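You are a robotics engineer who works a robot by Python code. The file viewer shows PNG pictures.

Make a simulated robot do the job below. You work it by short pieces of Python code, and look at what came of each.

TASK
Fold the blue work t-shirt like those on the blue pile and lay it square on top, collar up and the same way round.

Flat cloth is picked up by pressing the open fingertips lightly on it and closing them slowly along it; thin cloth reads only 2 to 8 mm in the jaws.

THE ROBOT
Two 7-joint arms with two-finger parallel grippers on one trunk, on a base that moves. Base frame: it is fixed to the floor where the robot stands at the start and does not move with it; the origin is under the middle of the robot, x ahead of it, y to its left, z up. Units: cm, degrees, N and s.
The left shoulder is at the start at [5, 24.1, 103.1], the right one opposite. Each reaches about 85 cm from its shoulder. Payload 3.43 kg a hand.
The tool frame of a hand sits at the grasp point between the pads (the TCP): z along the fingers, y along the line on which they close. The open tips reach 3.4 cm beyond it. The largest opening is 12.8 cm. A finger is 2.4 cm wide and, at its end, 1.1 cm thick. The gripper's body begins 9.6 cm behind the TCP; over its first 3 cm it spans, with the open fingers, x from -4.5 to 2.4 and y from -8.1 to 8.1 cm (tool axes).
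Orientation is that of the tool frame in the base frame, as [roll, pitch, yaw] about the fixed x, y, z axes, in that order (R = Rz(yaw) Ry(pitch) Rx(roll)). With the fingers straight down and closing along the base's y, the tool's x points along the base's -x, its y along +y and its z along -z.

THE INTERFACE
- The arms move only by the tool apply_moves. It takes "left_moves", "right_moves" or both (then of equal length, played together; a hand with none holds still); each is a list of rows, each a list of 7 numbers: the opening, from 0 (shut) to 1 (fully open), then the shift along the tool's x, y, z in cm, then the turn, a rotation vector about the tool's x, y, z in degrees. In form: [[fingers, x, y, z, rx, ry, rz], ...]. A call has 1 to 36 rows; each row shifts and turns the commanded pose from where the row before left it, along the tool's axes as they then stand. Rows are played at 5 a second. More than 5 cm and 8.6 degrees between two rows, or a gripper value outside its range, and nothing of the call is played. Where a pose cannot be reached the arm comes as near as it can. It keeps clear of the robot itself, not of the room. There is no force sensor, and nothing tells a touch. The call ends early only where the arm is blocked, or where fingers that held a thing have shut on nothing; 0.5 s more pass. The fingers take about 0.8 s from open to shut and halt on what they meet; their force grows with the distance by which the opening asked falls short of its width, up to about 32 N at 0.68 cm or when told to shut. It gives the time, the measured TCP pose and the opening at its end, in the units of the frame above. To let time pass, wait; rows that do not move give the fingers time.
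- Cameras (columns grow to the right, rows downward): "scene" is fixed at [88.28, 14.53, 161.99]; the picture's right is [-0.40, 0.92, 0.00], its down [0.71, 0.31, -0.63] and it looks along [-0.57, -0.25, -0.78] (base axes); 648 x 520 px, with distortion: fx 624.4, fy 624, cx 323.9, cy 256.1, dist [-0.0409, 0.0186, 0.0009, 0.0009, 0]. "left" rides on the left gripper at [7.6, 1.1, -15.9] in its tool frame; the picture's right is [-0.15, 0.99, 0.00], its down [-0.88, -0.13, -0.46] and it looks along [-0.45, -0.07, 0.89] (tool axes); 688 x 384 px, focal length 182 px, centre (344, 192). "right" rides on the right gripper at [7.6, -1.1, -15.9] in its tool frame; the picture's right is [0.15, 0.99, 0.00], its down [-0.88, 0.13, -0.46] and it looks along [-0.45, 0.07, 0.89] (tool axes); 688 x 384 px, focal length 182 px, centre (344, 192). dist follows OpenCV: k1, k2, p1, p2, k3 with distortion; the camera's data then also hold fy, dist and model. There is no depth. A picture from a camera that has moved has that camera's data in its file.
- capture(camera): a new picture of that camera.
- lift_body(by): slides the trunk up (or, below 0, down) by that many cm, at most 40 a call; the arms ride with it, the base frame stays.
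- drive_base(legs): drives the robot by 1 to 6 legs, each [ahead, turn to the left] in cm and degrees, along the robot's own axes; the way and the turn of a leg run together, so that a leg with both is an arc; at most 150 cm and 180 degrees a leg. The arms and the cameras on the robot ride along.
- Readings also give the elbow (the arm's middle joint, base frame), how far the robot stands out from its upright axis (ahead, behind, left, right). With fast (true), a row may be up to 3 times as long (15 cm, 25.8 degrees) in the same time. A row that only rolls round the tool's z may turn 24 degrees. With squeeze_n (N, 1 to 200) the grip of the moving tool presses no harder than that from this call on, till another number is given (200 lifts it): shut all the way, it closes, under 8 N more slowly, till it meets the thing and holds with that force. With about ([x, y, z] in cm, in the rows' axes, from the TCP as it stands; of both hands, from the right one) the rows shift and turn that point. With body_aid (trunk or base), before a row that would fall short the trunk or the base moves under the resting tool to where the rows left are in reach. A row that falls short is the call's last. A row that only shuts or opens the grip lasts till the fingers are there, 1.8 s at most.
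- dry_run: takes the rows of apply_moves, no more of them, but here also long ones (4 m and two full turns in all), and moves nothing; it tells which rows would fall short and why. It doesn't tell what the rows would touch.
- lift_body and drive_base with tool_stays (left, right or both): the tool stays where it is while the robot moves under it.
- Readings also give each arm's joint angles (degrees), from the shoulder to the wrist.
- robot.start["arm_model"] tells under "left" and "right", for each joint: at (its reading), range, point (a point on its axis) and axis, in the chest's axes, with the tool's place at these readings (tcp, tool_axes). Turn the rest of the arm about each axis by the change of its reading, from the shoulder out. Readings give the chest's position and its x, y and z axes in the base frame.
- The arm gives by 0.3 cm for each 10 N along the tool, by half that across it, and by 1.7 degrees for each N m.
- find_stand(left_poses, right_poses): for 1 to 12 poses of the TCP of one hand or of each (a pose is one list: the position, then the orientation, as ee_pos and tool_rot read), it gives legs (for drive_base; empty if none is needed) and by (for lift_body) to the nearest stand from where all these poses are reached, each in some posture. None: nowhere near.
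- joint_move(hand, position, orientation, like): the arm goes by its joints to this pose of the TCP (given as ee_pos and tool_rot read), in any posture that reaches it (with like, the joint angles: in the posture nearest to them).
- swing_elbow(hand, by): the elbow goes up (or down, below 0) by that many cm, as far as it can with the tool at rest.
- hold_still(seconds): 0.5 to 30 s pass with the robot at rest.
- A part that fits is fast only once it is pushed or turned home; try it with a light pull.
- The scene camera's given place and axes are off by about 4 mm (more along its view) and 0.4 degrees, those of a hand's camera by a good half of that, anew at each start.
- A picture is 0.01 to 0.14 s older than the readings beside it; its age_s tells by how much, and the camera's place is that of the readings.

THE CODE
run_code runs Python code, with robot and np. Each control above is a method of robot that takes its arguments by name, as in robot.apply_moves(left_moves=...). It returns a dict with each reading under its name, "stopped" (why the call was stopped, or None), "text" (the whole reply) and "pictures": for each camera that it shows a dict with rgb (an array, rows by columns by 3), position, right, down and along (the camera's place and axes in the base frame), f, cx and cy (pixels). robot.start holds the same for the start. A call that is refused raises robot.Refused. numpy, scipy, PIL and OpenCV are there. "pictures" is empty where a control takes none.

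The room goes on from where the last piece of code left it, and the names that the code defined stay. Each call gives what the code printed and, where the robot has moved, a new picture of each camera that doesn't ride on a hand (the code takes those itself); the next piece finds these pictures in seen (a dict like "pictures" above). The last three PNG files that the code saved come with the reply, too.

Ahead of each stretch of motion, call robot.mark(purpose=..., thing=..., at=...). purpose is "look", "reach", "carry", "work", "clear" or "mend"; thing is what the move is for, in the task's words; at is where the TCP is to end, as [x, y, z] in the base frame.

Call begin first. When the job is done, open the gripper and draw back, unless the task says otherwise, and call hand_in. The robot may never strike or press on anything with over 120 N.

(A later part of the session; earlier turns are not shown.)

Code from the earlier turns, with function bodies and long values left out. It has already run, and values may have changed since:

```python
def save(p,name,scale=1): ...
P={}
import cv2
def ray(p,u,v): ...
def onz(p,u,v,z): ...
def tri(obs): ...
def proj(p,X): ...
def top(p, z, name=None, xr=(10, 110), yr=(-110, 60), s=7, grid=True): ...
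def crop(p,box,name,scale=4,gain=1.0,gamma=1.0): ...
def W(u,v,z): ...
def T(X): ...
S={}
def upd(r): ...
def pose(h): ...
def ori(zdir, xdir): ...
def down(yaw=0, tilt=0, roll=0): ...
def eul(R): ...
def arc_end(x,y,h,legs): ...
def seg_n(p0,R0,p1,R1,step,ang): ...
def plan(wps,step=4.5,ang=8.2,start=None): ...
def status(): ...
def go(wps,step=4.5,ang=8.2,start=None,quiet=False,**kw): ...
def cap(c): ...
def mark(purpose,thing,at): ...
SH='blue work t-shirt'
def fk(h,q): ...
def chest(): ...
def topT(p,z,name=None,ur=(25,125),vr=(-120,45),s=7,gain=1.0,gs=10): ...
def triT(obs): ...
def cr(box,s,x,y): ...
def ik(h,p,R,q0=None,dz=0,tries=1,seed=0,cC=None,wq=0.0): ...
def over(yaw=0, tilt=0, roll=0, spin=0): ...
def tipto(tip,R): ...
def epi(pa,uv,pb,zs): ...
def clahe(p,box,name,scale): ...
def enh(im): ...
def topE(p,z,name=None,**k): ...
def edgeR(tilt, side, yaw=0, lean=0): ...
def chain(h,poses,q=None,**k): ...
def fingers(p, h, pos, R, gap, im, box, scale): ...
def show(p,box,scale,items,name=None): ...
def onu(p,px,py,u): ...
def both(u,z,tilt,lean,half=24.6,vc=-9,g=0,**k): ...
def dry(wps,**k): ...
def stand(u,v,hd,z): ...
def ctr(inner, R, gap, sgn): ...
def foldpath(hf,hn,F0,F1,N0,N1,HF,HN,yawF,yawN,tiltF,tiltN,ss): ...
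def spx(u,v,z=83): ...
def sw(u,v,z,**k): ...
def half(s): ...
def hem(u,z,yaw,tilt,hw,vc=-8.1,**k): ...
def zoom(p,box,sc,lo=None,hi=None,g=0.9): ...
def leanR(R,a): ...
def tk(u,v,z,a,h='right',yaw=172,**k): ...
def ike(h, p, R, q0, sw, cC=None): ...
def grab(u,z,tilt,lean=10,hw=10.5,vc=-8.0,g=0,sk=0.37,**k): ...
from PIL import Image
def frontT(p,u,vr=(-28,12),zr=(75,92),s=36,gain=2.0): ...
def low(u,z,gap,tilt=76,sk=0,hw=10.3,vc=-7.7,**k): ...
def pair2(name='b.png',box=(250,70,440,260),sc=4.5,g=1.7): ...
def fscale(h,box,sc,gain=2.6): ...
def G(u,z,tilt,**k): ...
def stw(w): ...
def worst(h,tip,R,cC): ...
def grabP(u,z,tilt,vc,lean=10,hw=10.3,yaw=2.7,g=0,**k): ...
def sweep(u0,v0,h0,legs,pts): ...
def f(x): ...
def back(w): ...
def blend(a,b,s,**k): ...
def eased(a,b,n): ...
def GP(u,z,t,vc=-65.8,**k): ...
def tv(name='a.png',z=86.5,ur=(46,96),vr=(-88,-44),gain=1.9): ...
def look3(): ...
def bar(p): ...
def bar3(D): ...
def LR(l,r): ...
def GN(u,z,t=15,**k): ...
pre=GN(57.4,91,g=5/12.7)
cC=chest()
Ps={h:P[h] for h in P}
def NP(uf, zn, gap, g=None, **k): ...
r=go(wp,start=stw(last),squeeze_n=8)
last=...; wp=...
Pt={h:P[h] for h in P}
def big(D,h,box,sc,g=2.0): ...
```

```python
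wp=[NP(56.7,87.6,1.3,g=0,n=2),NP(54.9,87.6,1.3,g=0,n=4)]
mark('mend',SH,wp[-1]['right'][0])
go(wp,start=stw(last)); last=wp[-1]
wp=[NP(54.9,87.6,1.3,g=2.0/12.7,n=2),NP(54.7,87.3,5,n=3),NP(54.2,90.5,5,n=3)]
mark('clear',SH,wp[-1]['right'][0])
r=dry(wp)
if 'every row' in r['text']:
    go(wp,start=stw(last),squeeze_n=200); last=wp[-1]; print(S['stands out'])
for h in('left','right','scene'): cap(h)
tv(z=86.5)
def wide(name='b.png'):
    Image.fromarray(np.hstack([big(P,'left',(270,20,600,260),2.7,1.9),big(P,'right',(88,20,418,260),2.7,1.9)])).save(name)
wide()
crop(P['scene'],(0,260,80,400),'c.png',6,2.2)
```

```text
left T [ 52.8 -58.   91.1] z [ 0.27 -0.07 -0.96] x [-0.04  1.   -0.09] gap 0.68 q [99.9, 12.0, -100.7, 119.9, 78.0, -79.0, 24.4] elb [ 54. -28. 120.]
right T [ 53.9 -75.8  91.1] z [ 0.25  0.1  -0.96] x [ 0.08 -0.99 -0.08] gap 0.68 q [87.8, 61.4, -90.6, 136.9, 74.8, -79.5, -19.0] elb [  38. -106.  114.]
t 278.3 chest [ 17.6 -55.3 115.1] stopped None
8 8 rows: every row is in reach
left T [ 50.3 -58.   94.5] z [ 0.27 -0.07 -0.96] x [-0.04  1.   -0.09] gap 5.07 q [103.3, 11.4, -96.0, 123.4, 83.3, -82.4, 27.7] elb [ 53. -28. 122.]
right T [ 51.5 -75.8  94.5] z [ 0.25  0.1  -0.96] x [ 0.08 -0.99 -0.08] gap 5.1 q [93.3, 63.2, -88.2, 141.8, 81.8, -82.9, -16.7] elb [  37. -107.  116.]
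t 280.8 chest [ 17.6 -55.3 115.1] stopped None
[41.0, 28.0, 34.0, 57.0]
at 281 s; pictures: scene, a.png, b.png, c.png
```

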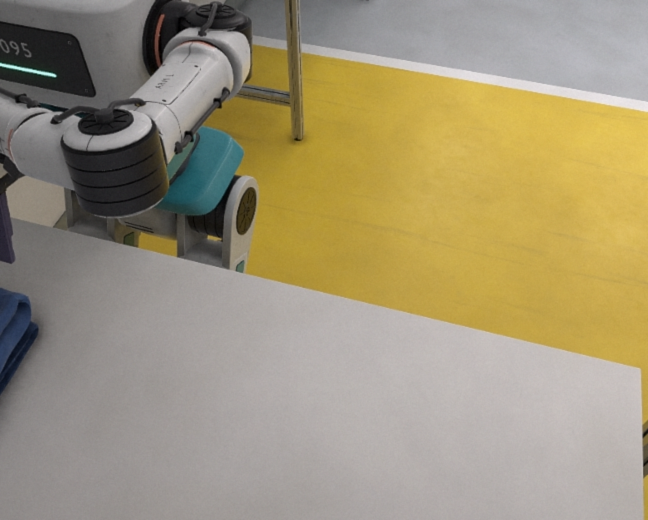

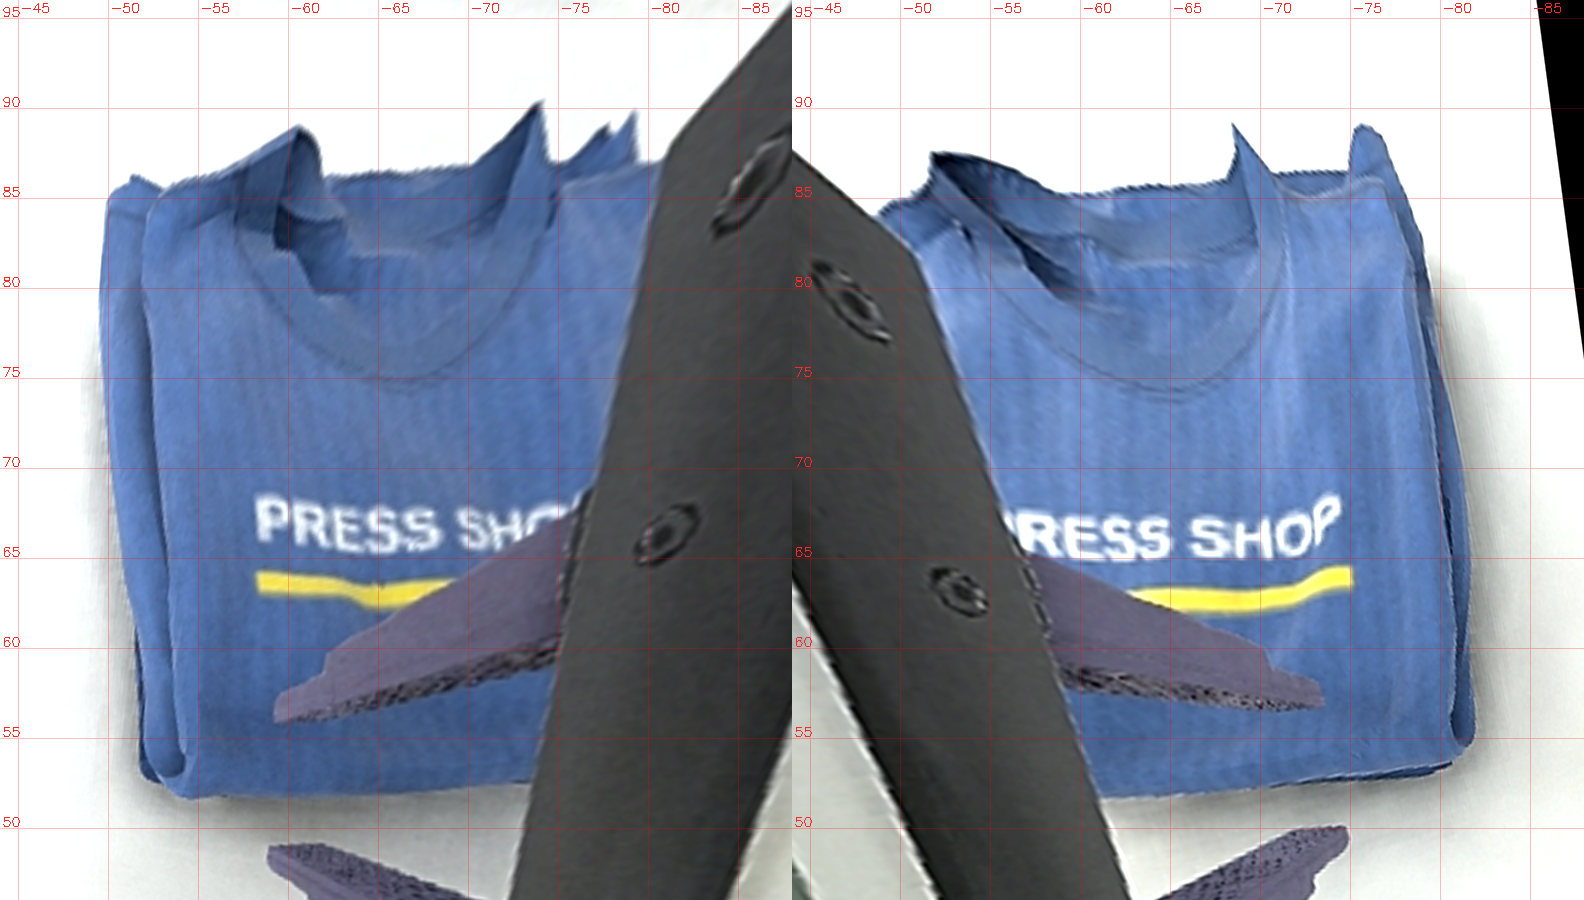

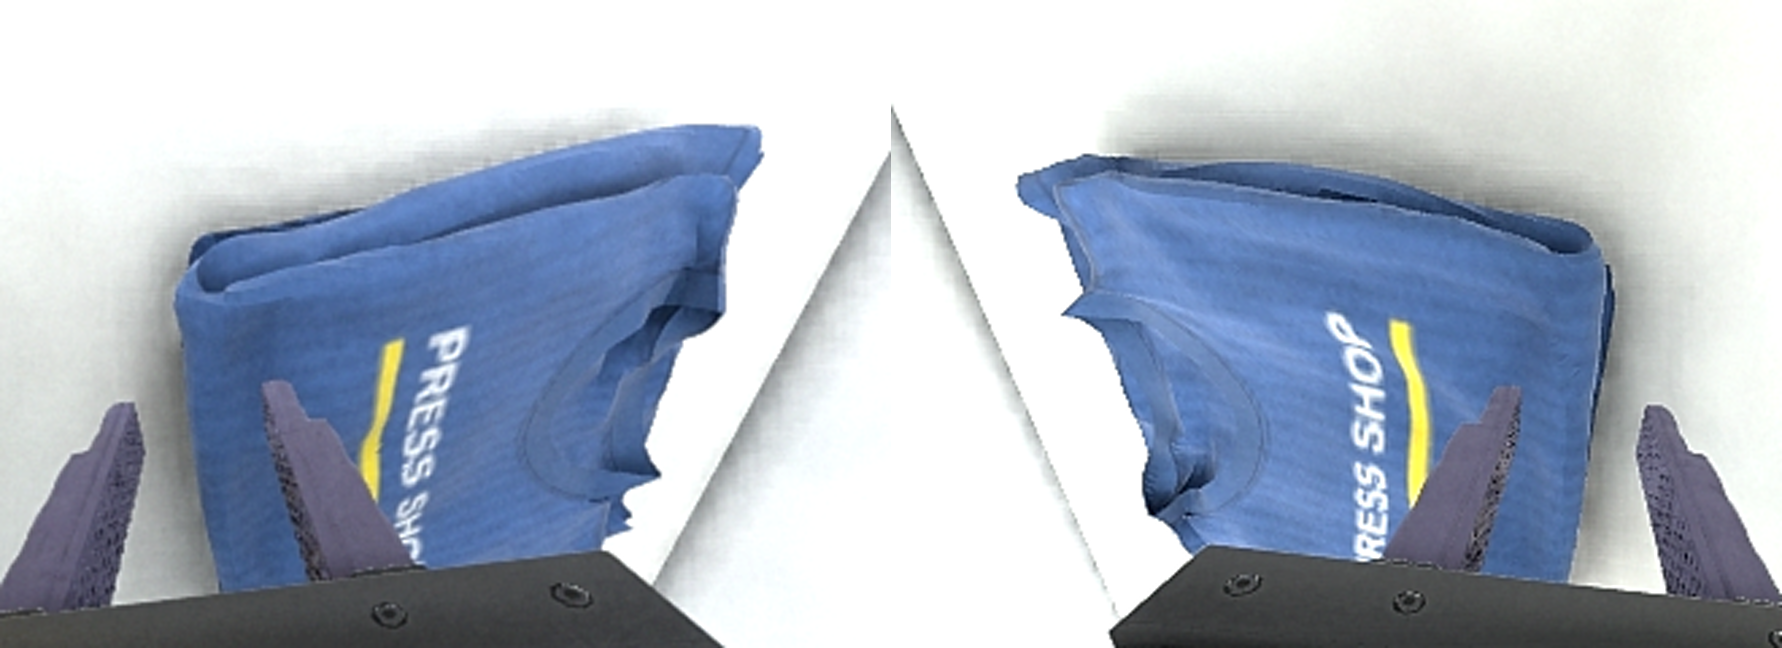

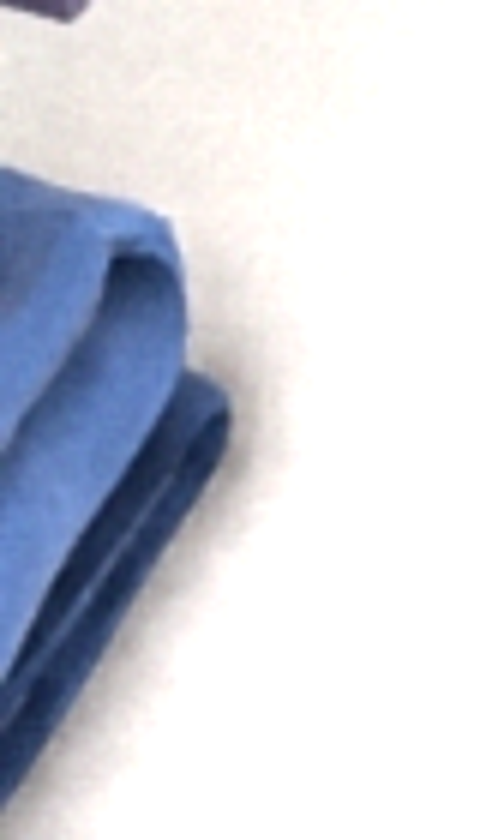

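```python
wp=[GP(58,98,16,-66.3,g=0.55,hw=9.5,lean=7,n=3),GP(70,106,16,-65.5,g=0.9,hw=10.5,lean=10,n=4)]
r=dry(wp)
if 'every row' in r['text']:
    mark('reach',SH,wp[-1]['right'][0])
    go(wp,start=stw(last)); last=wp[-1]
    for h in('left','right','scene'): cap(h)
    tv(z=87)
    crop(P['left'],(240,90,450,250),'l.png',6.5,1.9); crop(P['right'],(240,90,450,250),'r.png',6.5,2.1)
    print(T(P['left']['position']),T(P['right']['position']))
```

```text
7 7 rows: every row is in reach
left T [ 68.5 -54.6 109.2] z [ 0.28 -0.16 -0.95] x [ 0.01  0.99 -0.17] gap 11.56 q [109.3, 20.6, -85.6, 89.5, 95.6, -87.0, -16.9] elb [ 52. -23. 125.]
right T [ 69.6 -76.5 109.3] z [ 0.26  0.19 -0.95] x [ 0.09 -0.98 -0.17] gap 11.56 q [103.9, 45.3, -79.3, 93.4, 97.3, -91.5, -45.5] elb [  44. -101.  121.]
t 282.8 chest [ 17.6 -55.3 115.2] stopped None
[ 65.29239322 -44.44335257 123.34      ] [ 67.22122884 -86.86283033 123.4       ]
at 283 s; pictures: scene, a.png, l.png, r.png
```

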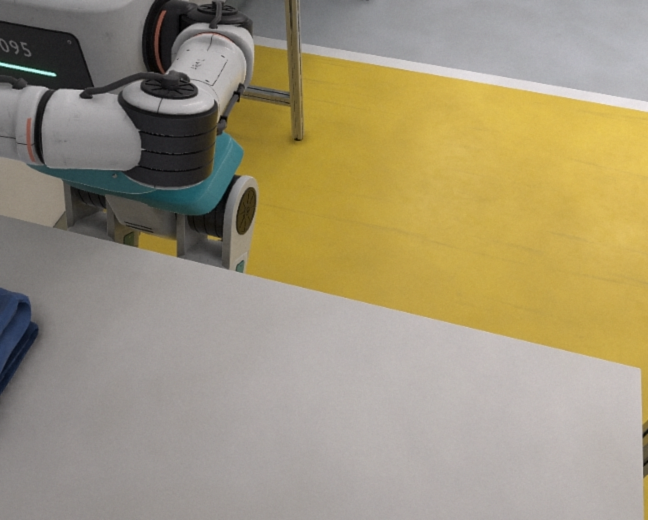

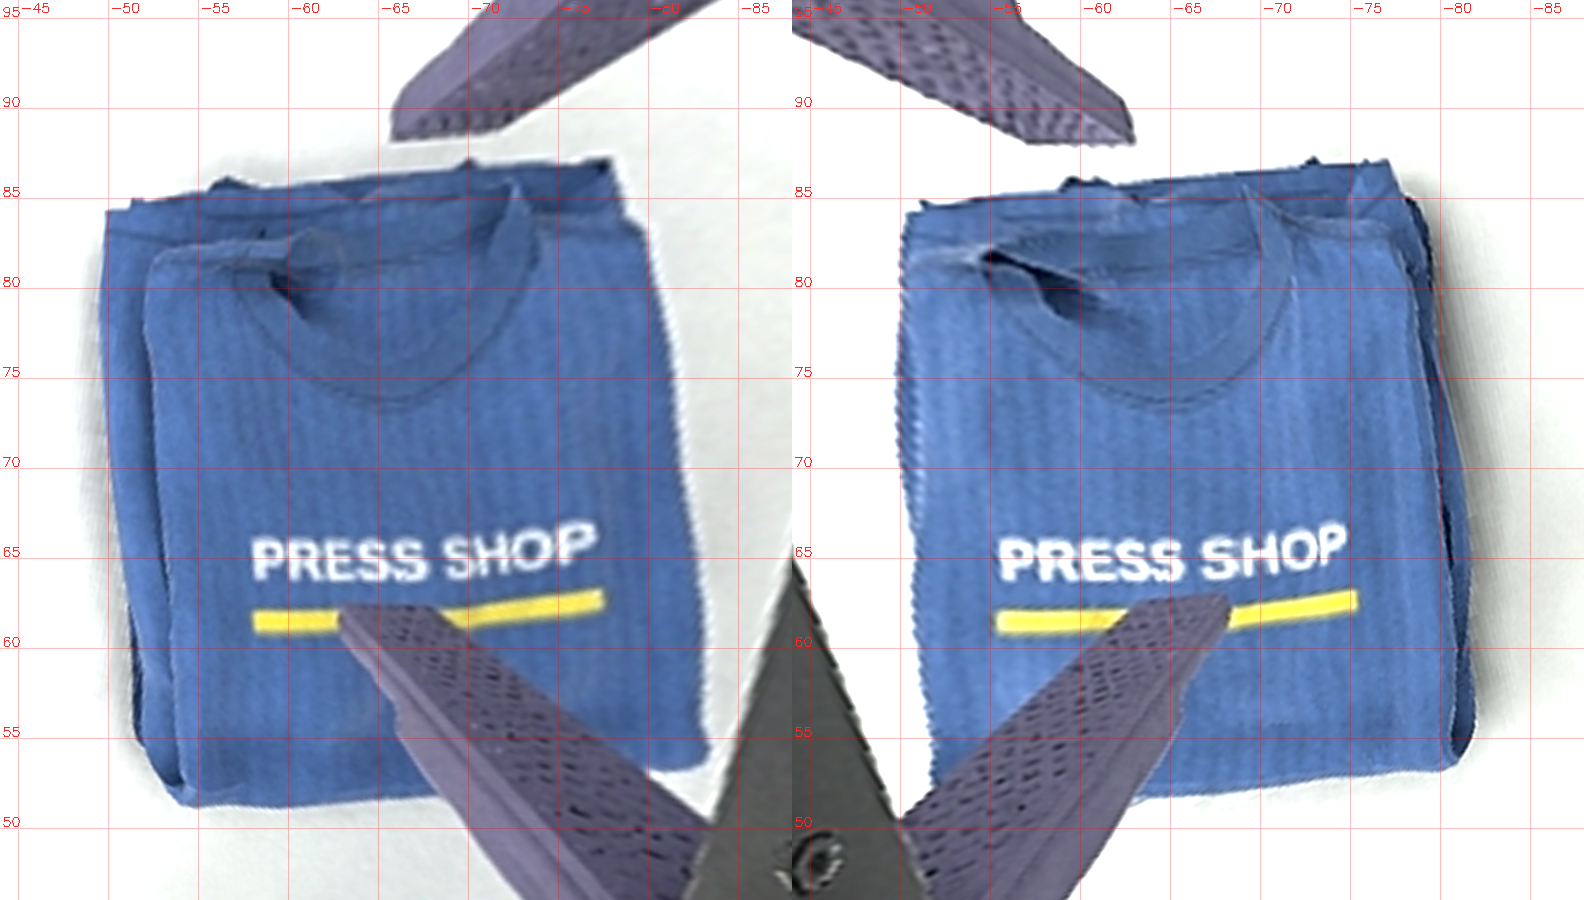

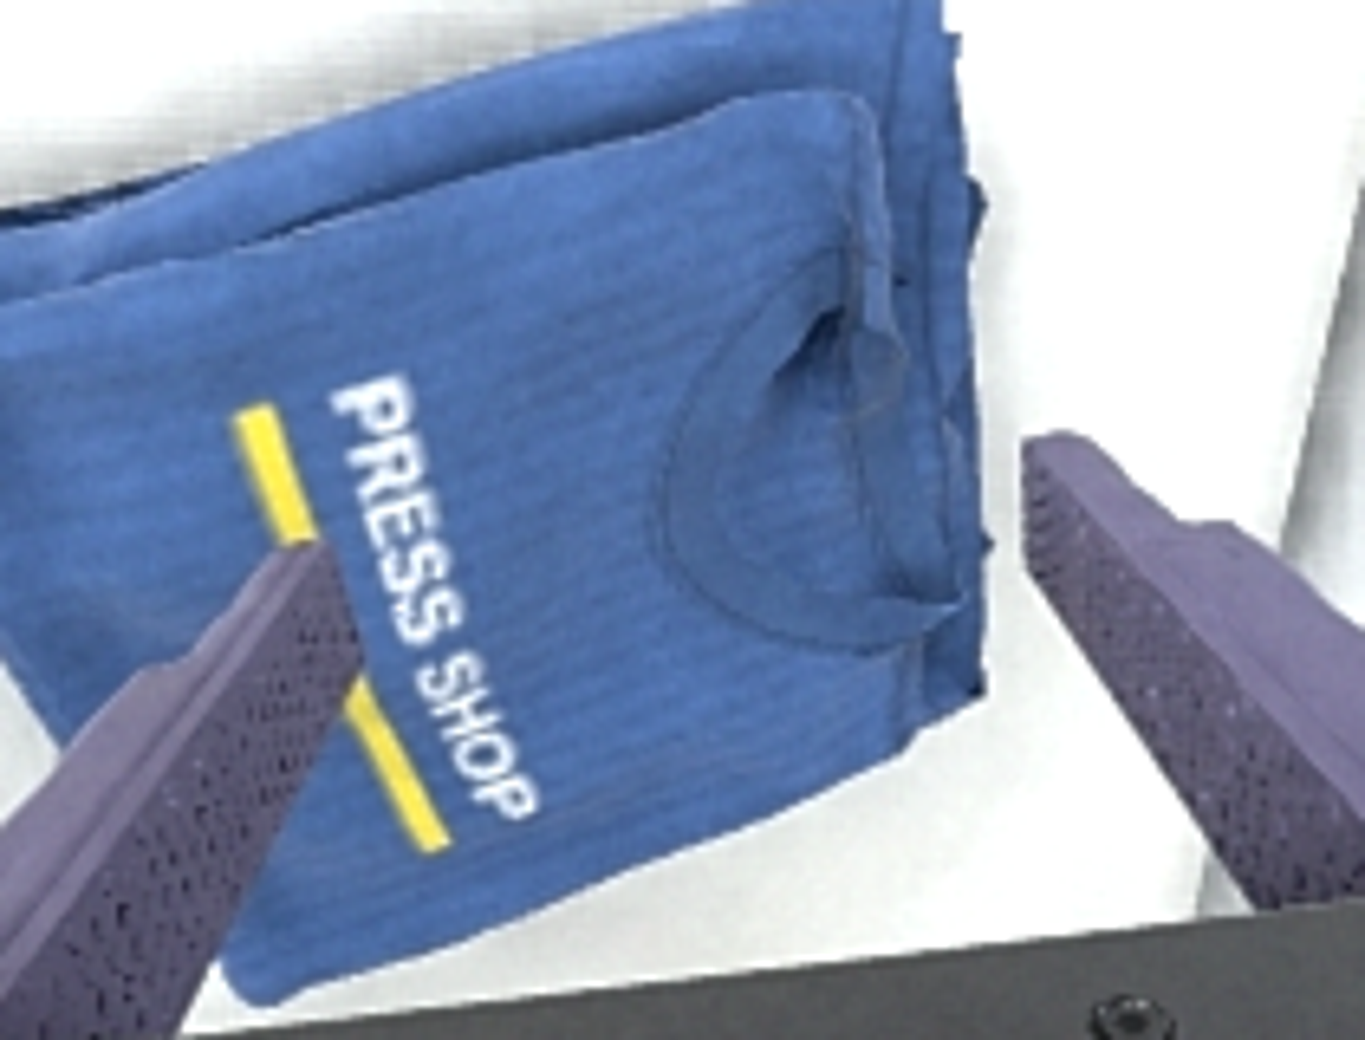

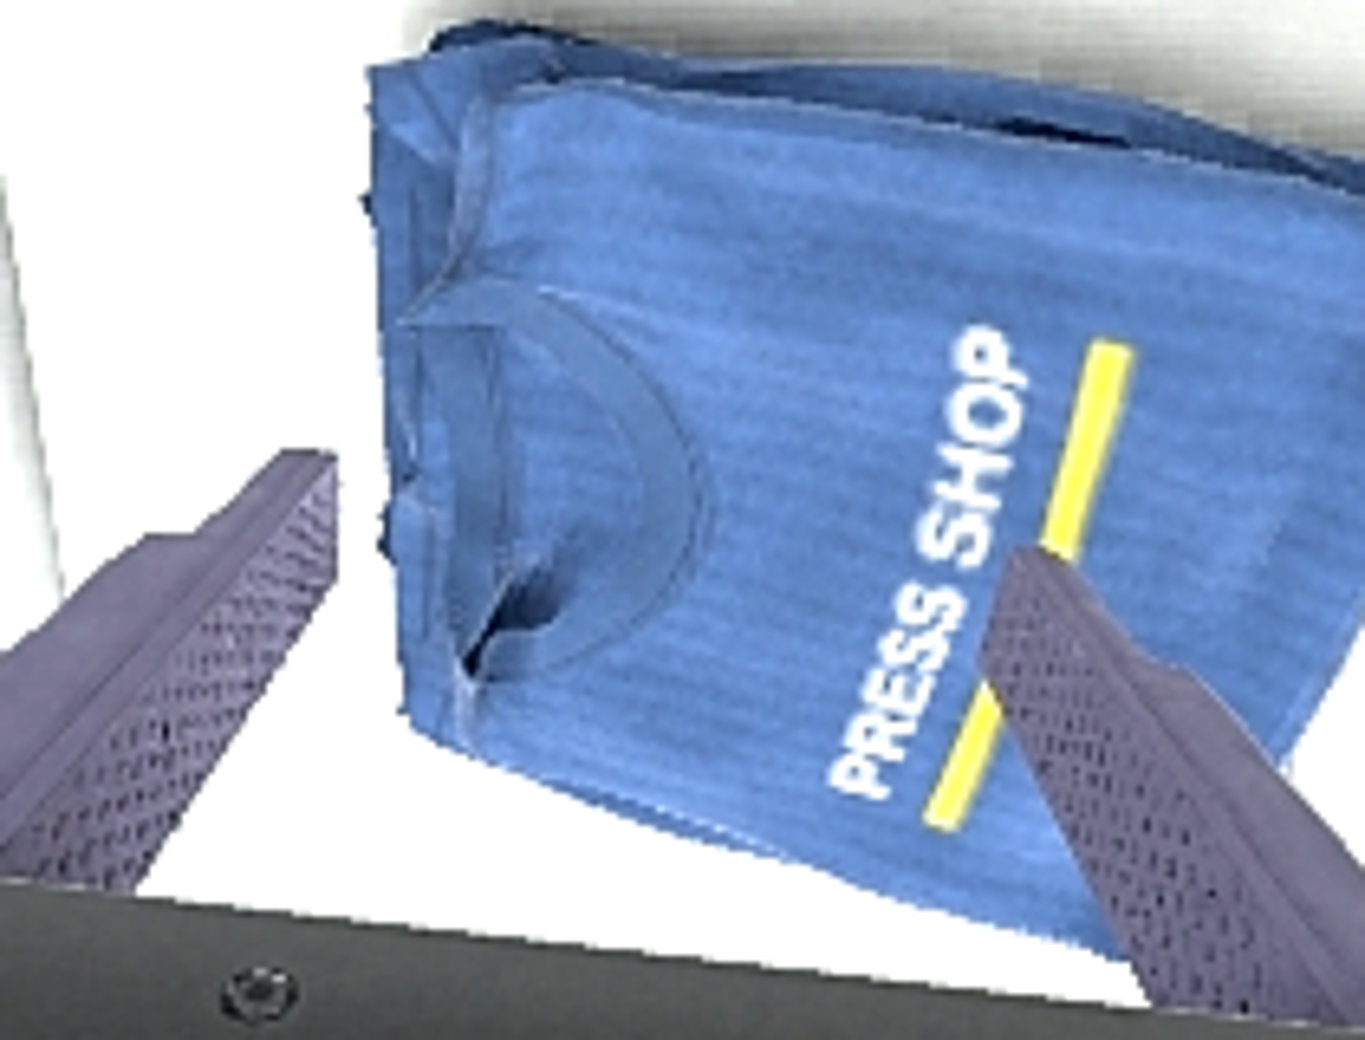

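```python
Pu={h:P[h] for h in P}
def PAT(vl,vr,z,ul=69.5,ur=64,g=0.95,t=1,lean=0,**k):   # vl, vr: inner sides of the fingers
    Rl=edgeR(t,1,4,-lean); Rr=edgeR(t,-1,3,lean)
    return dict(left=(tipto(W(ul,vl+1.2,z),Rl),Rl,g),right=(tipto(W(ur,vr-1.2,z),Rr),Rr,g),**k)
wp=[PAT(-48.6,-83.3,95,t=5,lean=3,n=4),PAT(-48.3,-83.6,87,n=3),PAT(-49.2,-82.7,85.2,n=2),PAT(-50.6,-81.3,85.2,n=2),PAT(-51.6,-80.4,86.0,n=2),PAT(-53.4,-78.9,86.15,n=3)]
r=dry(wp)
if 'every row' in r['text']:
    mark('mend',SH,wp[-1]['right'][0])
    go(wp,start=stw(last)); last=wp[-1]; print(S['stands out'],[round(S[h+'_ee_pos'][2]-last[h][0][2],2) for h in('left','right')])
    for h in('left','right','scene'): cap(h)
    tv(z=87)
    pair2('b.png',box=(150,60,540,260),sc=2.3,g=1.9)
    crop(P['scene'],(0,260,80,400),'c.png',6,2.2)
```

```text
16 16 rows: every row is in reach
left T [ 69.4 -52.3  89.6] z [ 0.02  0.   -1.  ] x [-0.07  1.    0.  ] gap 12.07 q [91.7, 14.6, -96.4, 76.9, 92.1, -84.2, -22.2] elb [ 54. -26. 116.]
right T [ 64.  -80.1  89.6] z [ 0.01  0.   -1.  ] x [ 0.05 -1.   -0.  ] gap 12.14 q [87.6, 48.5, -90.6, 101.2, 87.4, -87.4, -42.0] elb [  43. -102.  114.]
t 286.6 chest [ 17.6 -55.3 115.3] stopped None
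[59.0, 28.0, 36.0, 52.0] [np.float64(0.08), np.float64(0.07)]
at 287 s; pictures: scene, a.png, b.png, c.png
```

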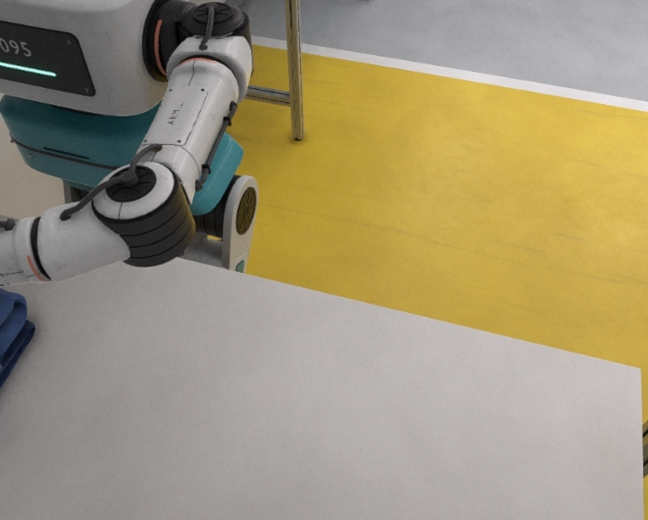

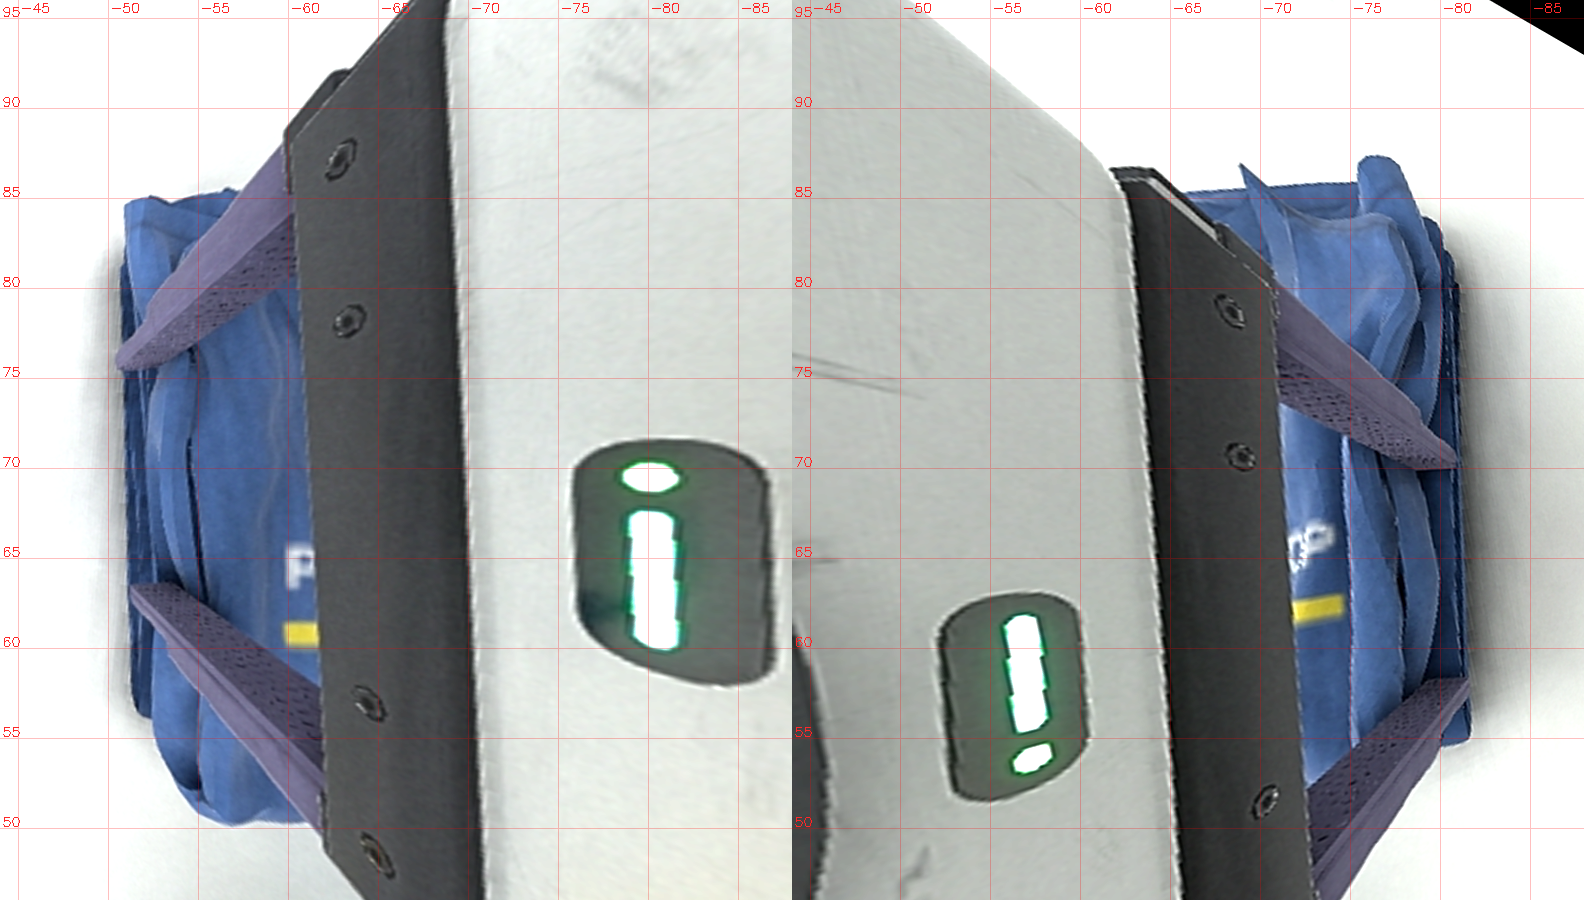

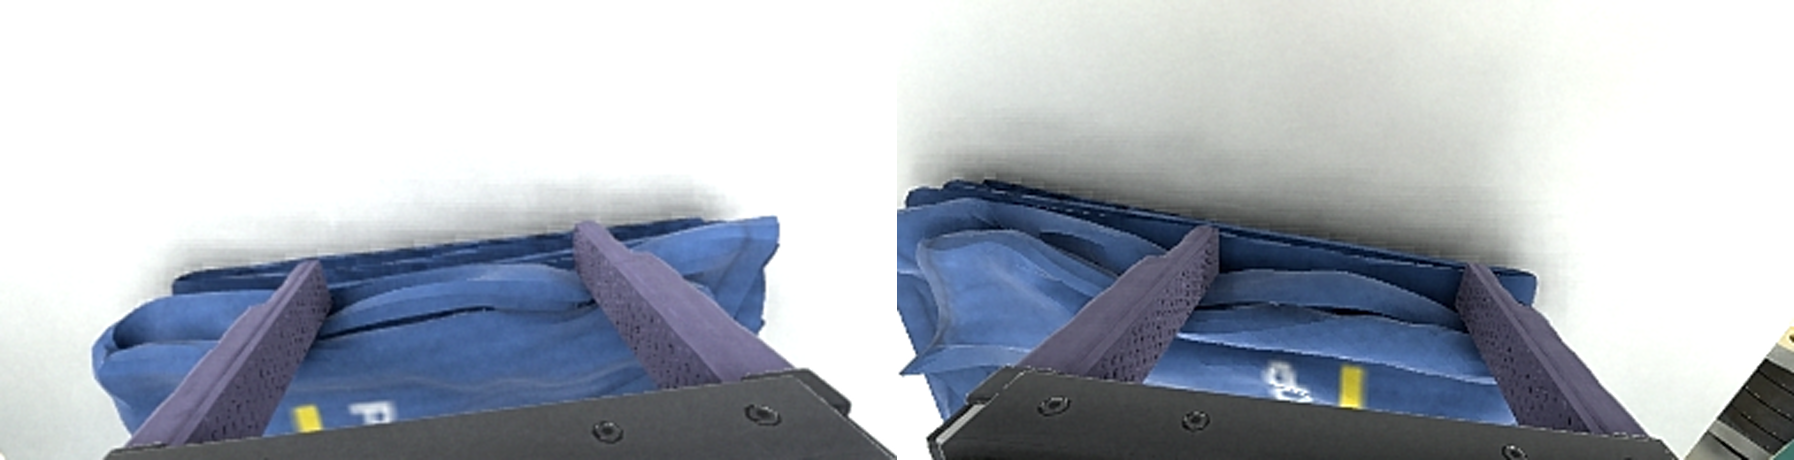

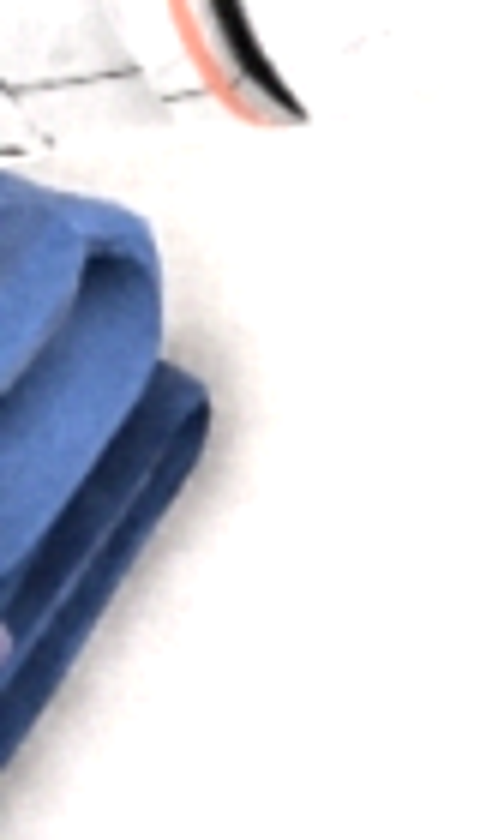

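```python
wp=[PAT(-50.5,-81.8,86.8,n=3),PAT(-49.8,-82.3,93,ul=70,ur=66,t=5,lean=3,n=2),GP(70,106,16,-66,g=0.9,hw=12,lean=10,n=4)]
r=dry(wp)
if 'every row' in r['text']:
    mark('clear',SH,wp[-1]['right'][0])
    go(wp,start=stw(last)); last=wp[-1]
    for h in('left','right','scene'): cap(h)
    tv(z=87)
    crop(P['left'],(230,85,450,255),'l.png',6,1.9); crop(P['right'],(240,85,460,255),'r.png',6,2.1)
    print(T(P['left']['position']),T(P['right']['position']))
```

```text
9 9 rows: every row is in reach
left T [ 68.5 -53.6 109.3] z [ 0.28 -0.16 -0.95] x [-0.    0.99 -0.16] gap 11.66 q [109.5, 22.0, -85.6, 90.6, 95.6, -87.4, -16.7] elb [ 51. -22. 125.]
right T [ 69.6 -78.5 109.3] z [ 0.26  0.18 -0.95] x [ 0.09 -0.98 -0.17] gap 11.56 q [104.1, 47.8, -79.5, 93.3, 97.6, -91.7, -48.0] elb [  43. -102.  121.]
t 289.2 chest [ 17.6 -55.3 115.2] stopped None
[ 65.14495282 -43.56679035 123.39      ] [ 67.17887172 -88.80375946 123.42      ]
at 289 s; pictures: scene, a.png, l.png, r.png
```

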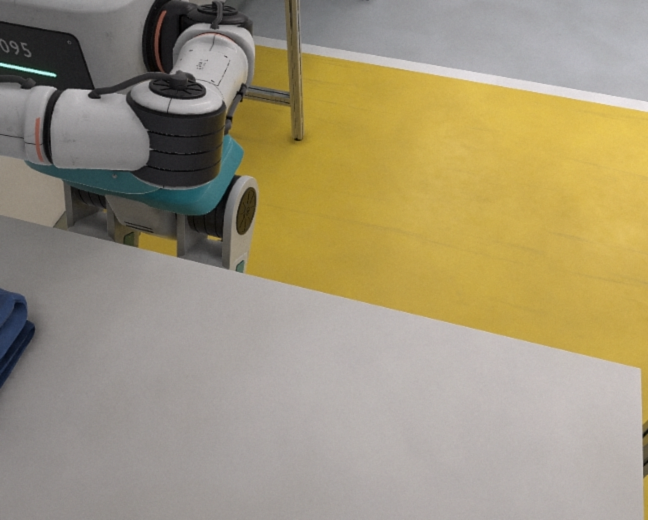

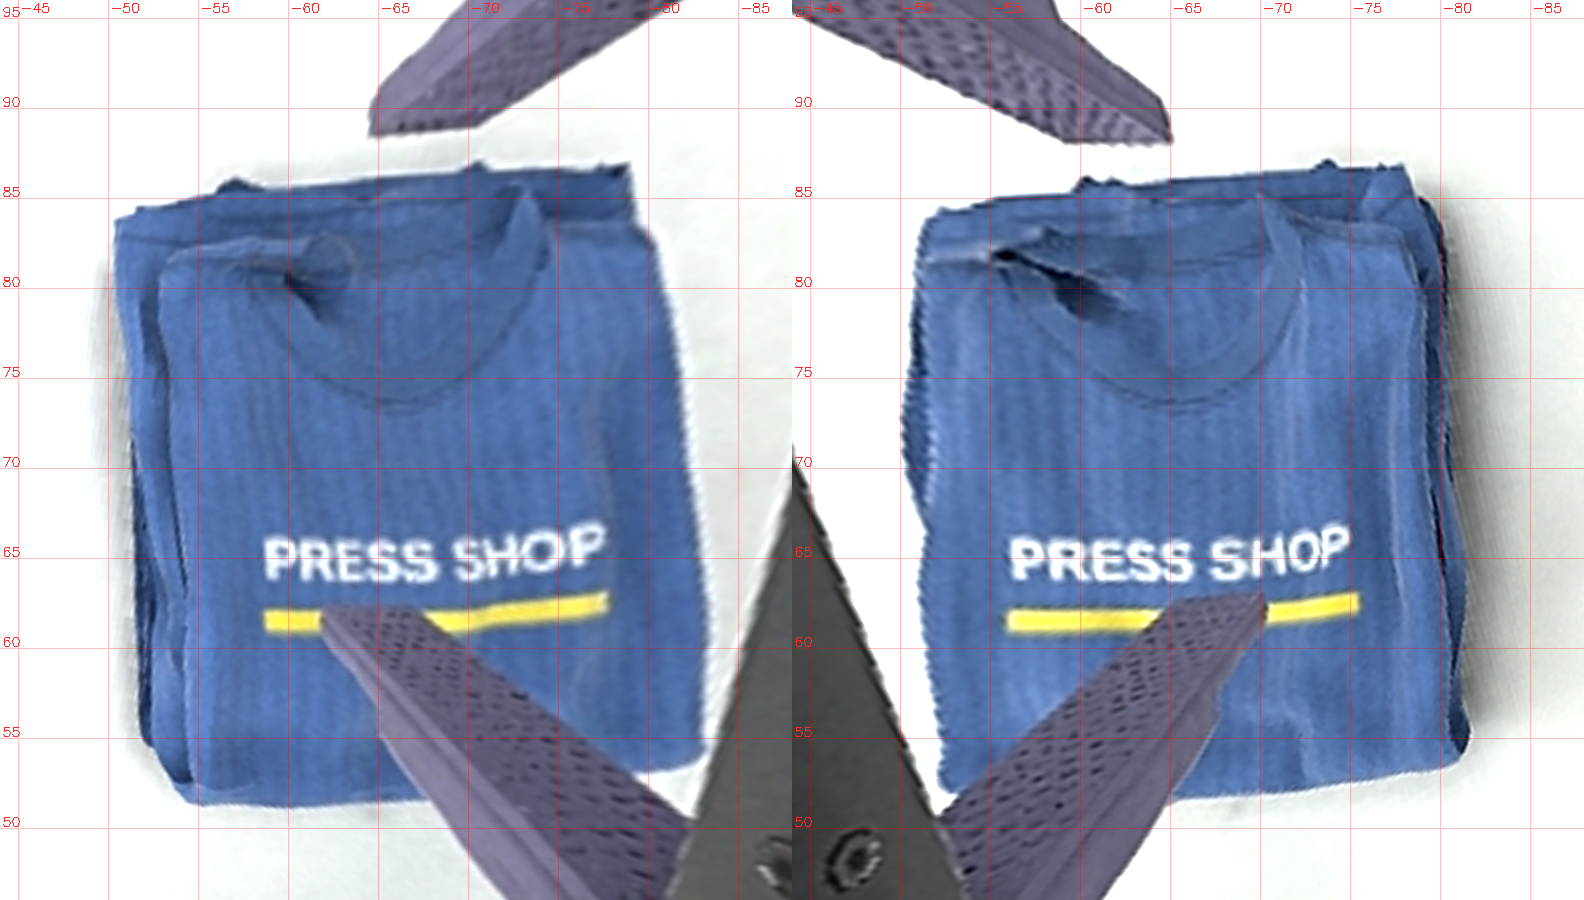

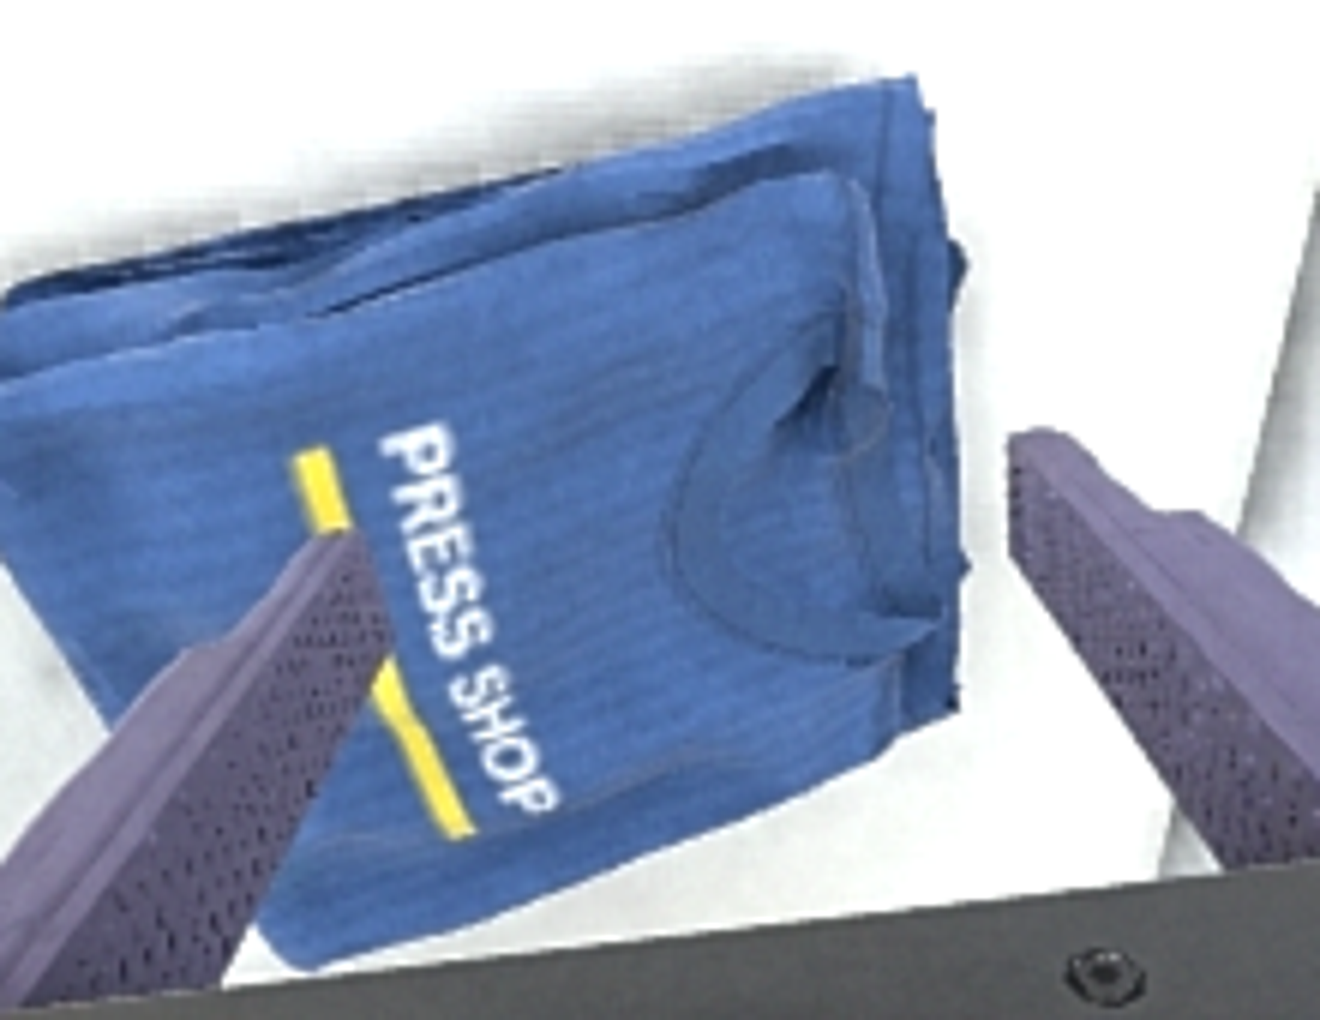

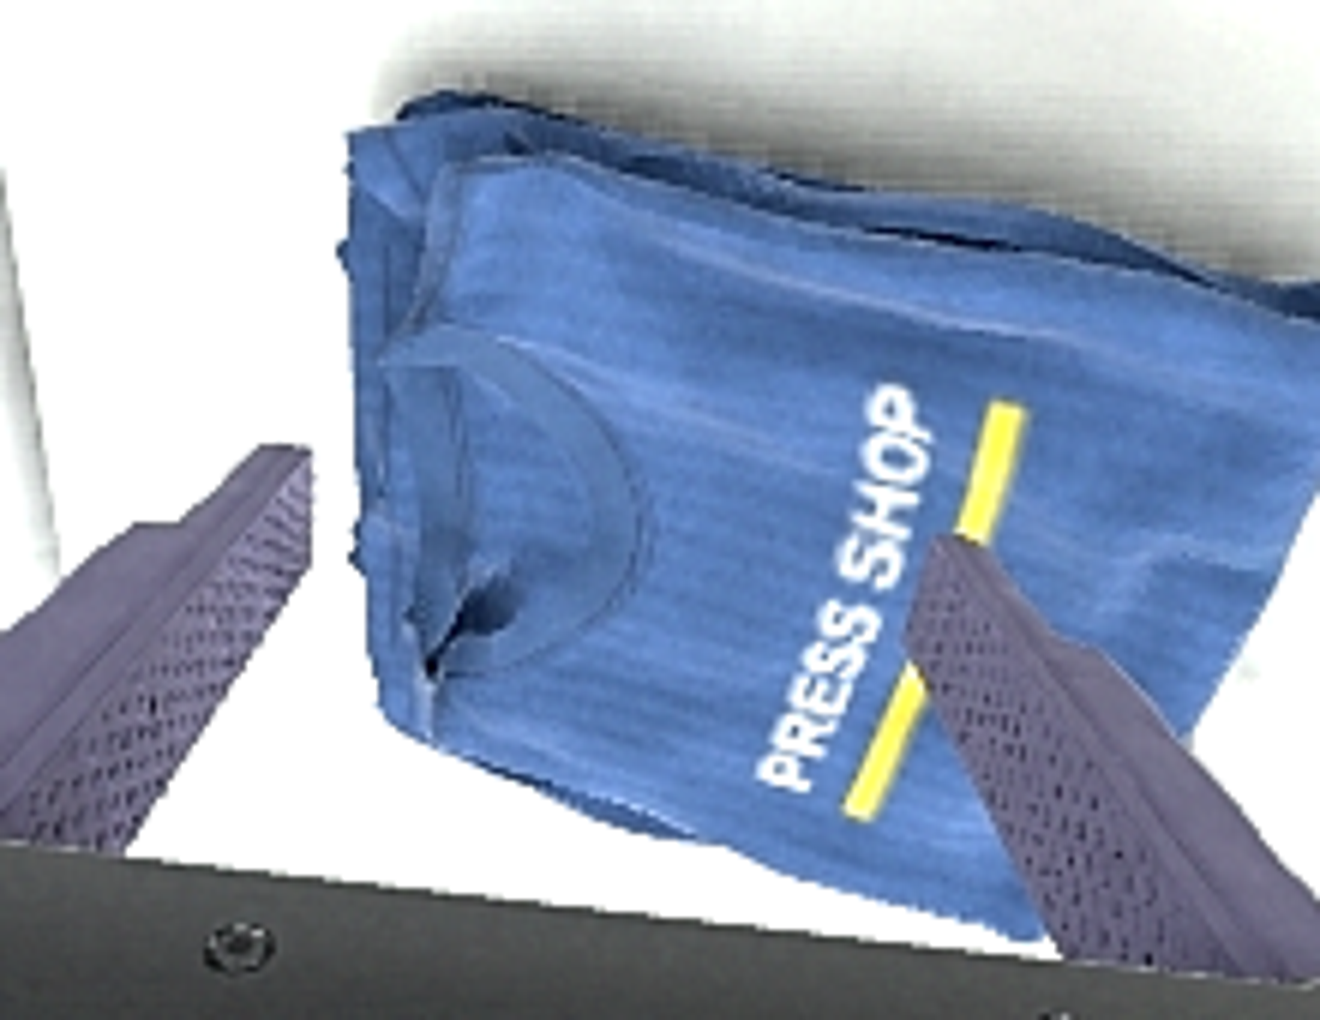

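```python
Pv={h:P[h] for h in P}
def ST(u,z,vc=-65.9,hw=9.7,g=0.0,t=10,**k): return GP(u,z,t,vc,hw=hw,g=g,lean=4,yaw=3.5,**k)
wp=[ST(75.6,92,g=0.03,n=5),ST(76.2,88.6,n=2),ST(76.5,87.4,n=2),ST(78.7,87.4,-65.55,10.25,n=5)]
r=dry(wp)
if 'every row' in r['text']:
    mark('mend',SH,wp[-1]['right'][0])
    go(wp,start=stw(last)); last=wp[-1]; print([np.round(T(np.array(S[h+'_ee_pos'])-last[h][0]),2) for h in('left','right')])
    for h in('left','right','scene'): cap(h)
    tv(z=87)
    pair2('b.png',box=(150,60,540,260),sc=2.3,g=1.9)
    crop(P['scene'],(0,260,80,400),'c.png',6,2.2)
```

```text
14 14 rows: every row is in reach
left T [ 77.4 -55.3  90.8] z [ 0.18 -0.06 -0.98] x [-0.05  1.   -0.07] gap 0.0 q [91.2, 7.1, -95.5, 60.5, 87.3, -77.3, -30.7] elb [ 54. -30. 116.]
right T [ 78.8 -76.   90.9] z [ 0.17  0.08 -0.98] x [ 0.07 -0.99 -0.07] gap 0.0 q [87.6, 29.5, -88.5, 67.4, 86.0, -78.9, -57.5] elb [ 49. -94. 114.]
t 292.3 chest [ 17.6 -55.3 115.5] stopped None
[array([-0.06, -0.14,  0.06]), array([0.02, 0.06, 0.13])]
at 293 s; pictures: scene, a.png, b.png, c.png
```

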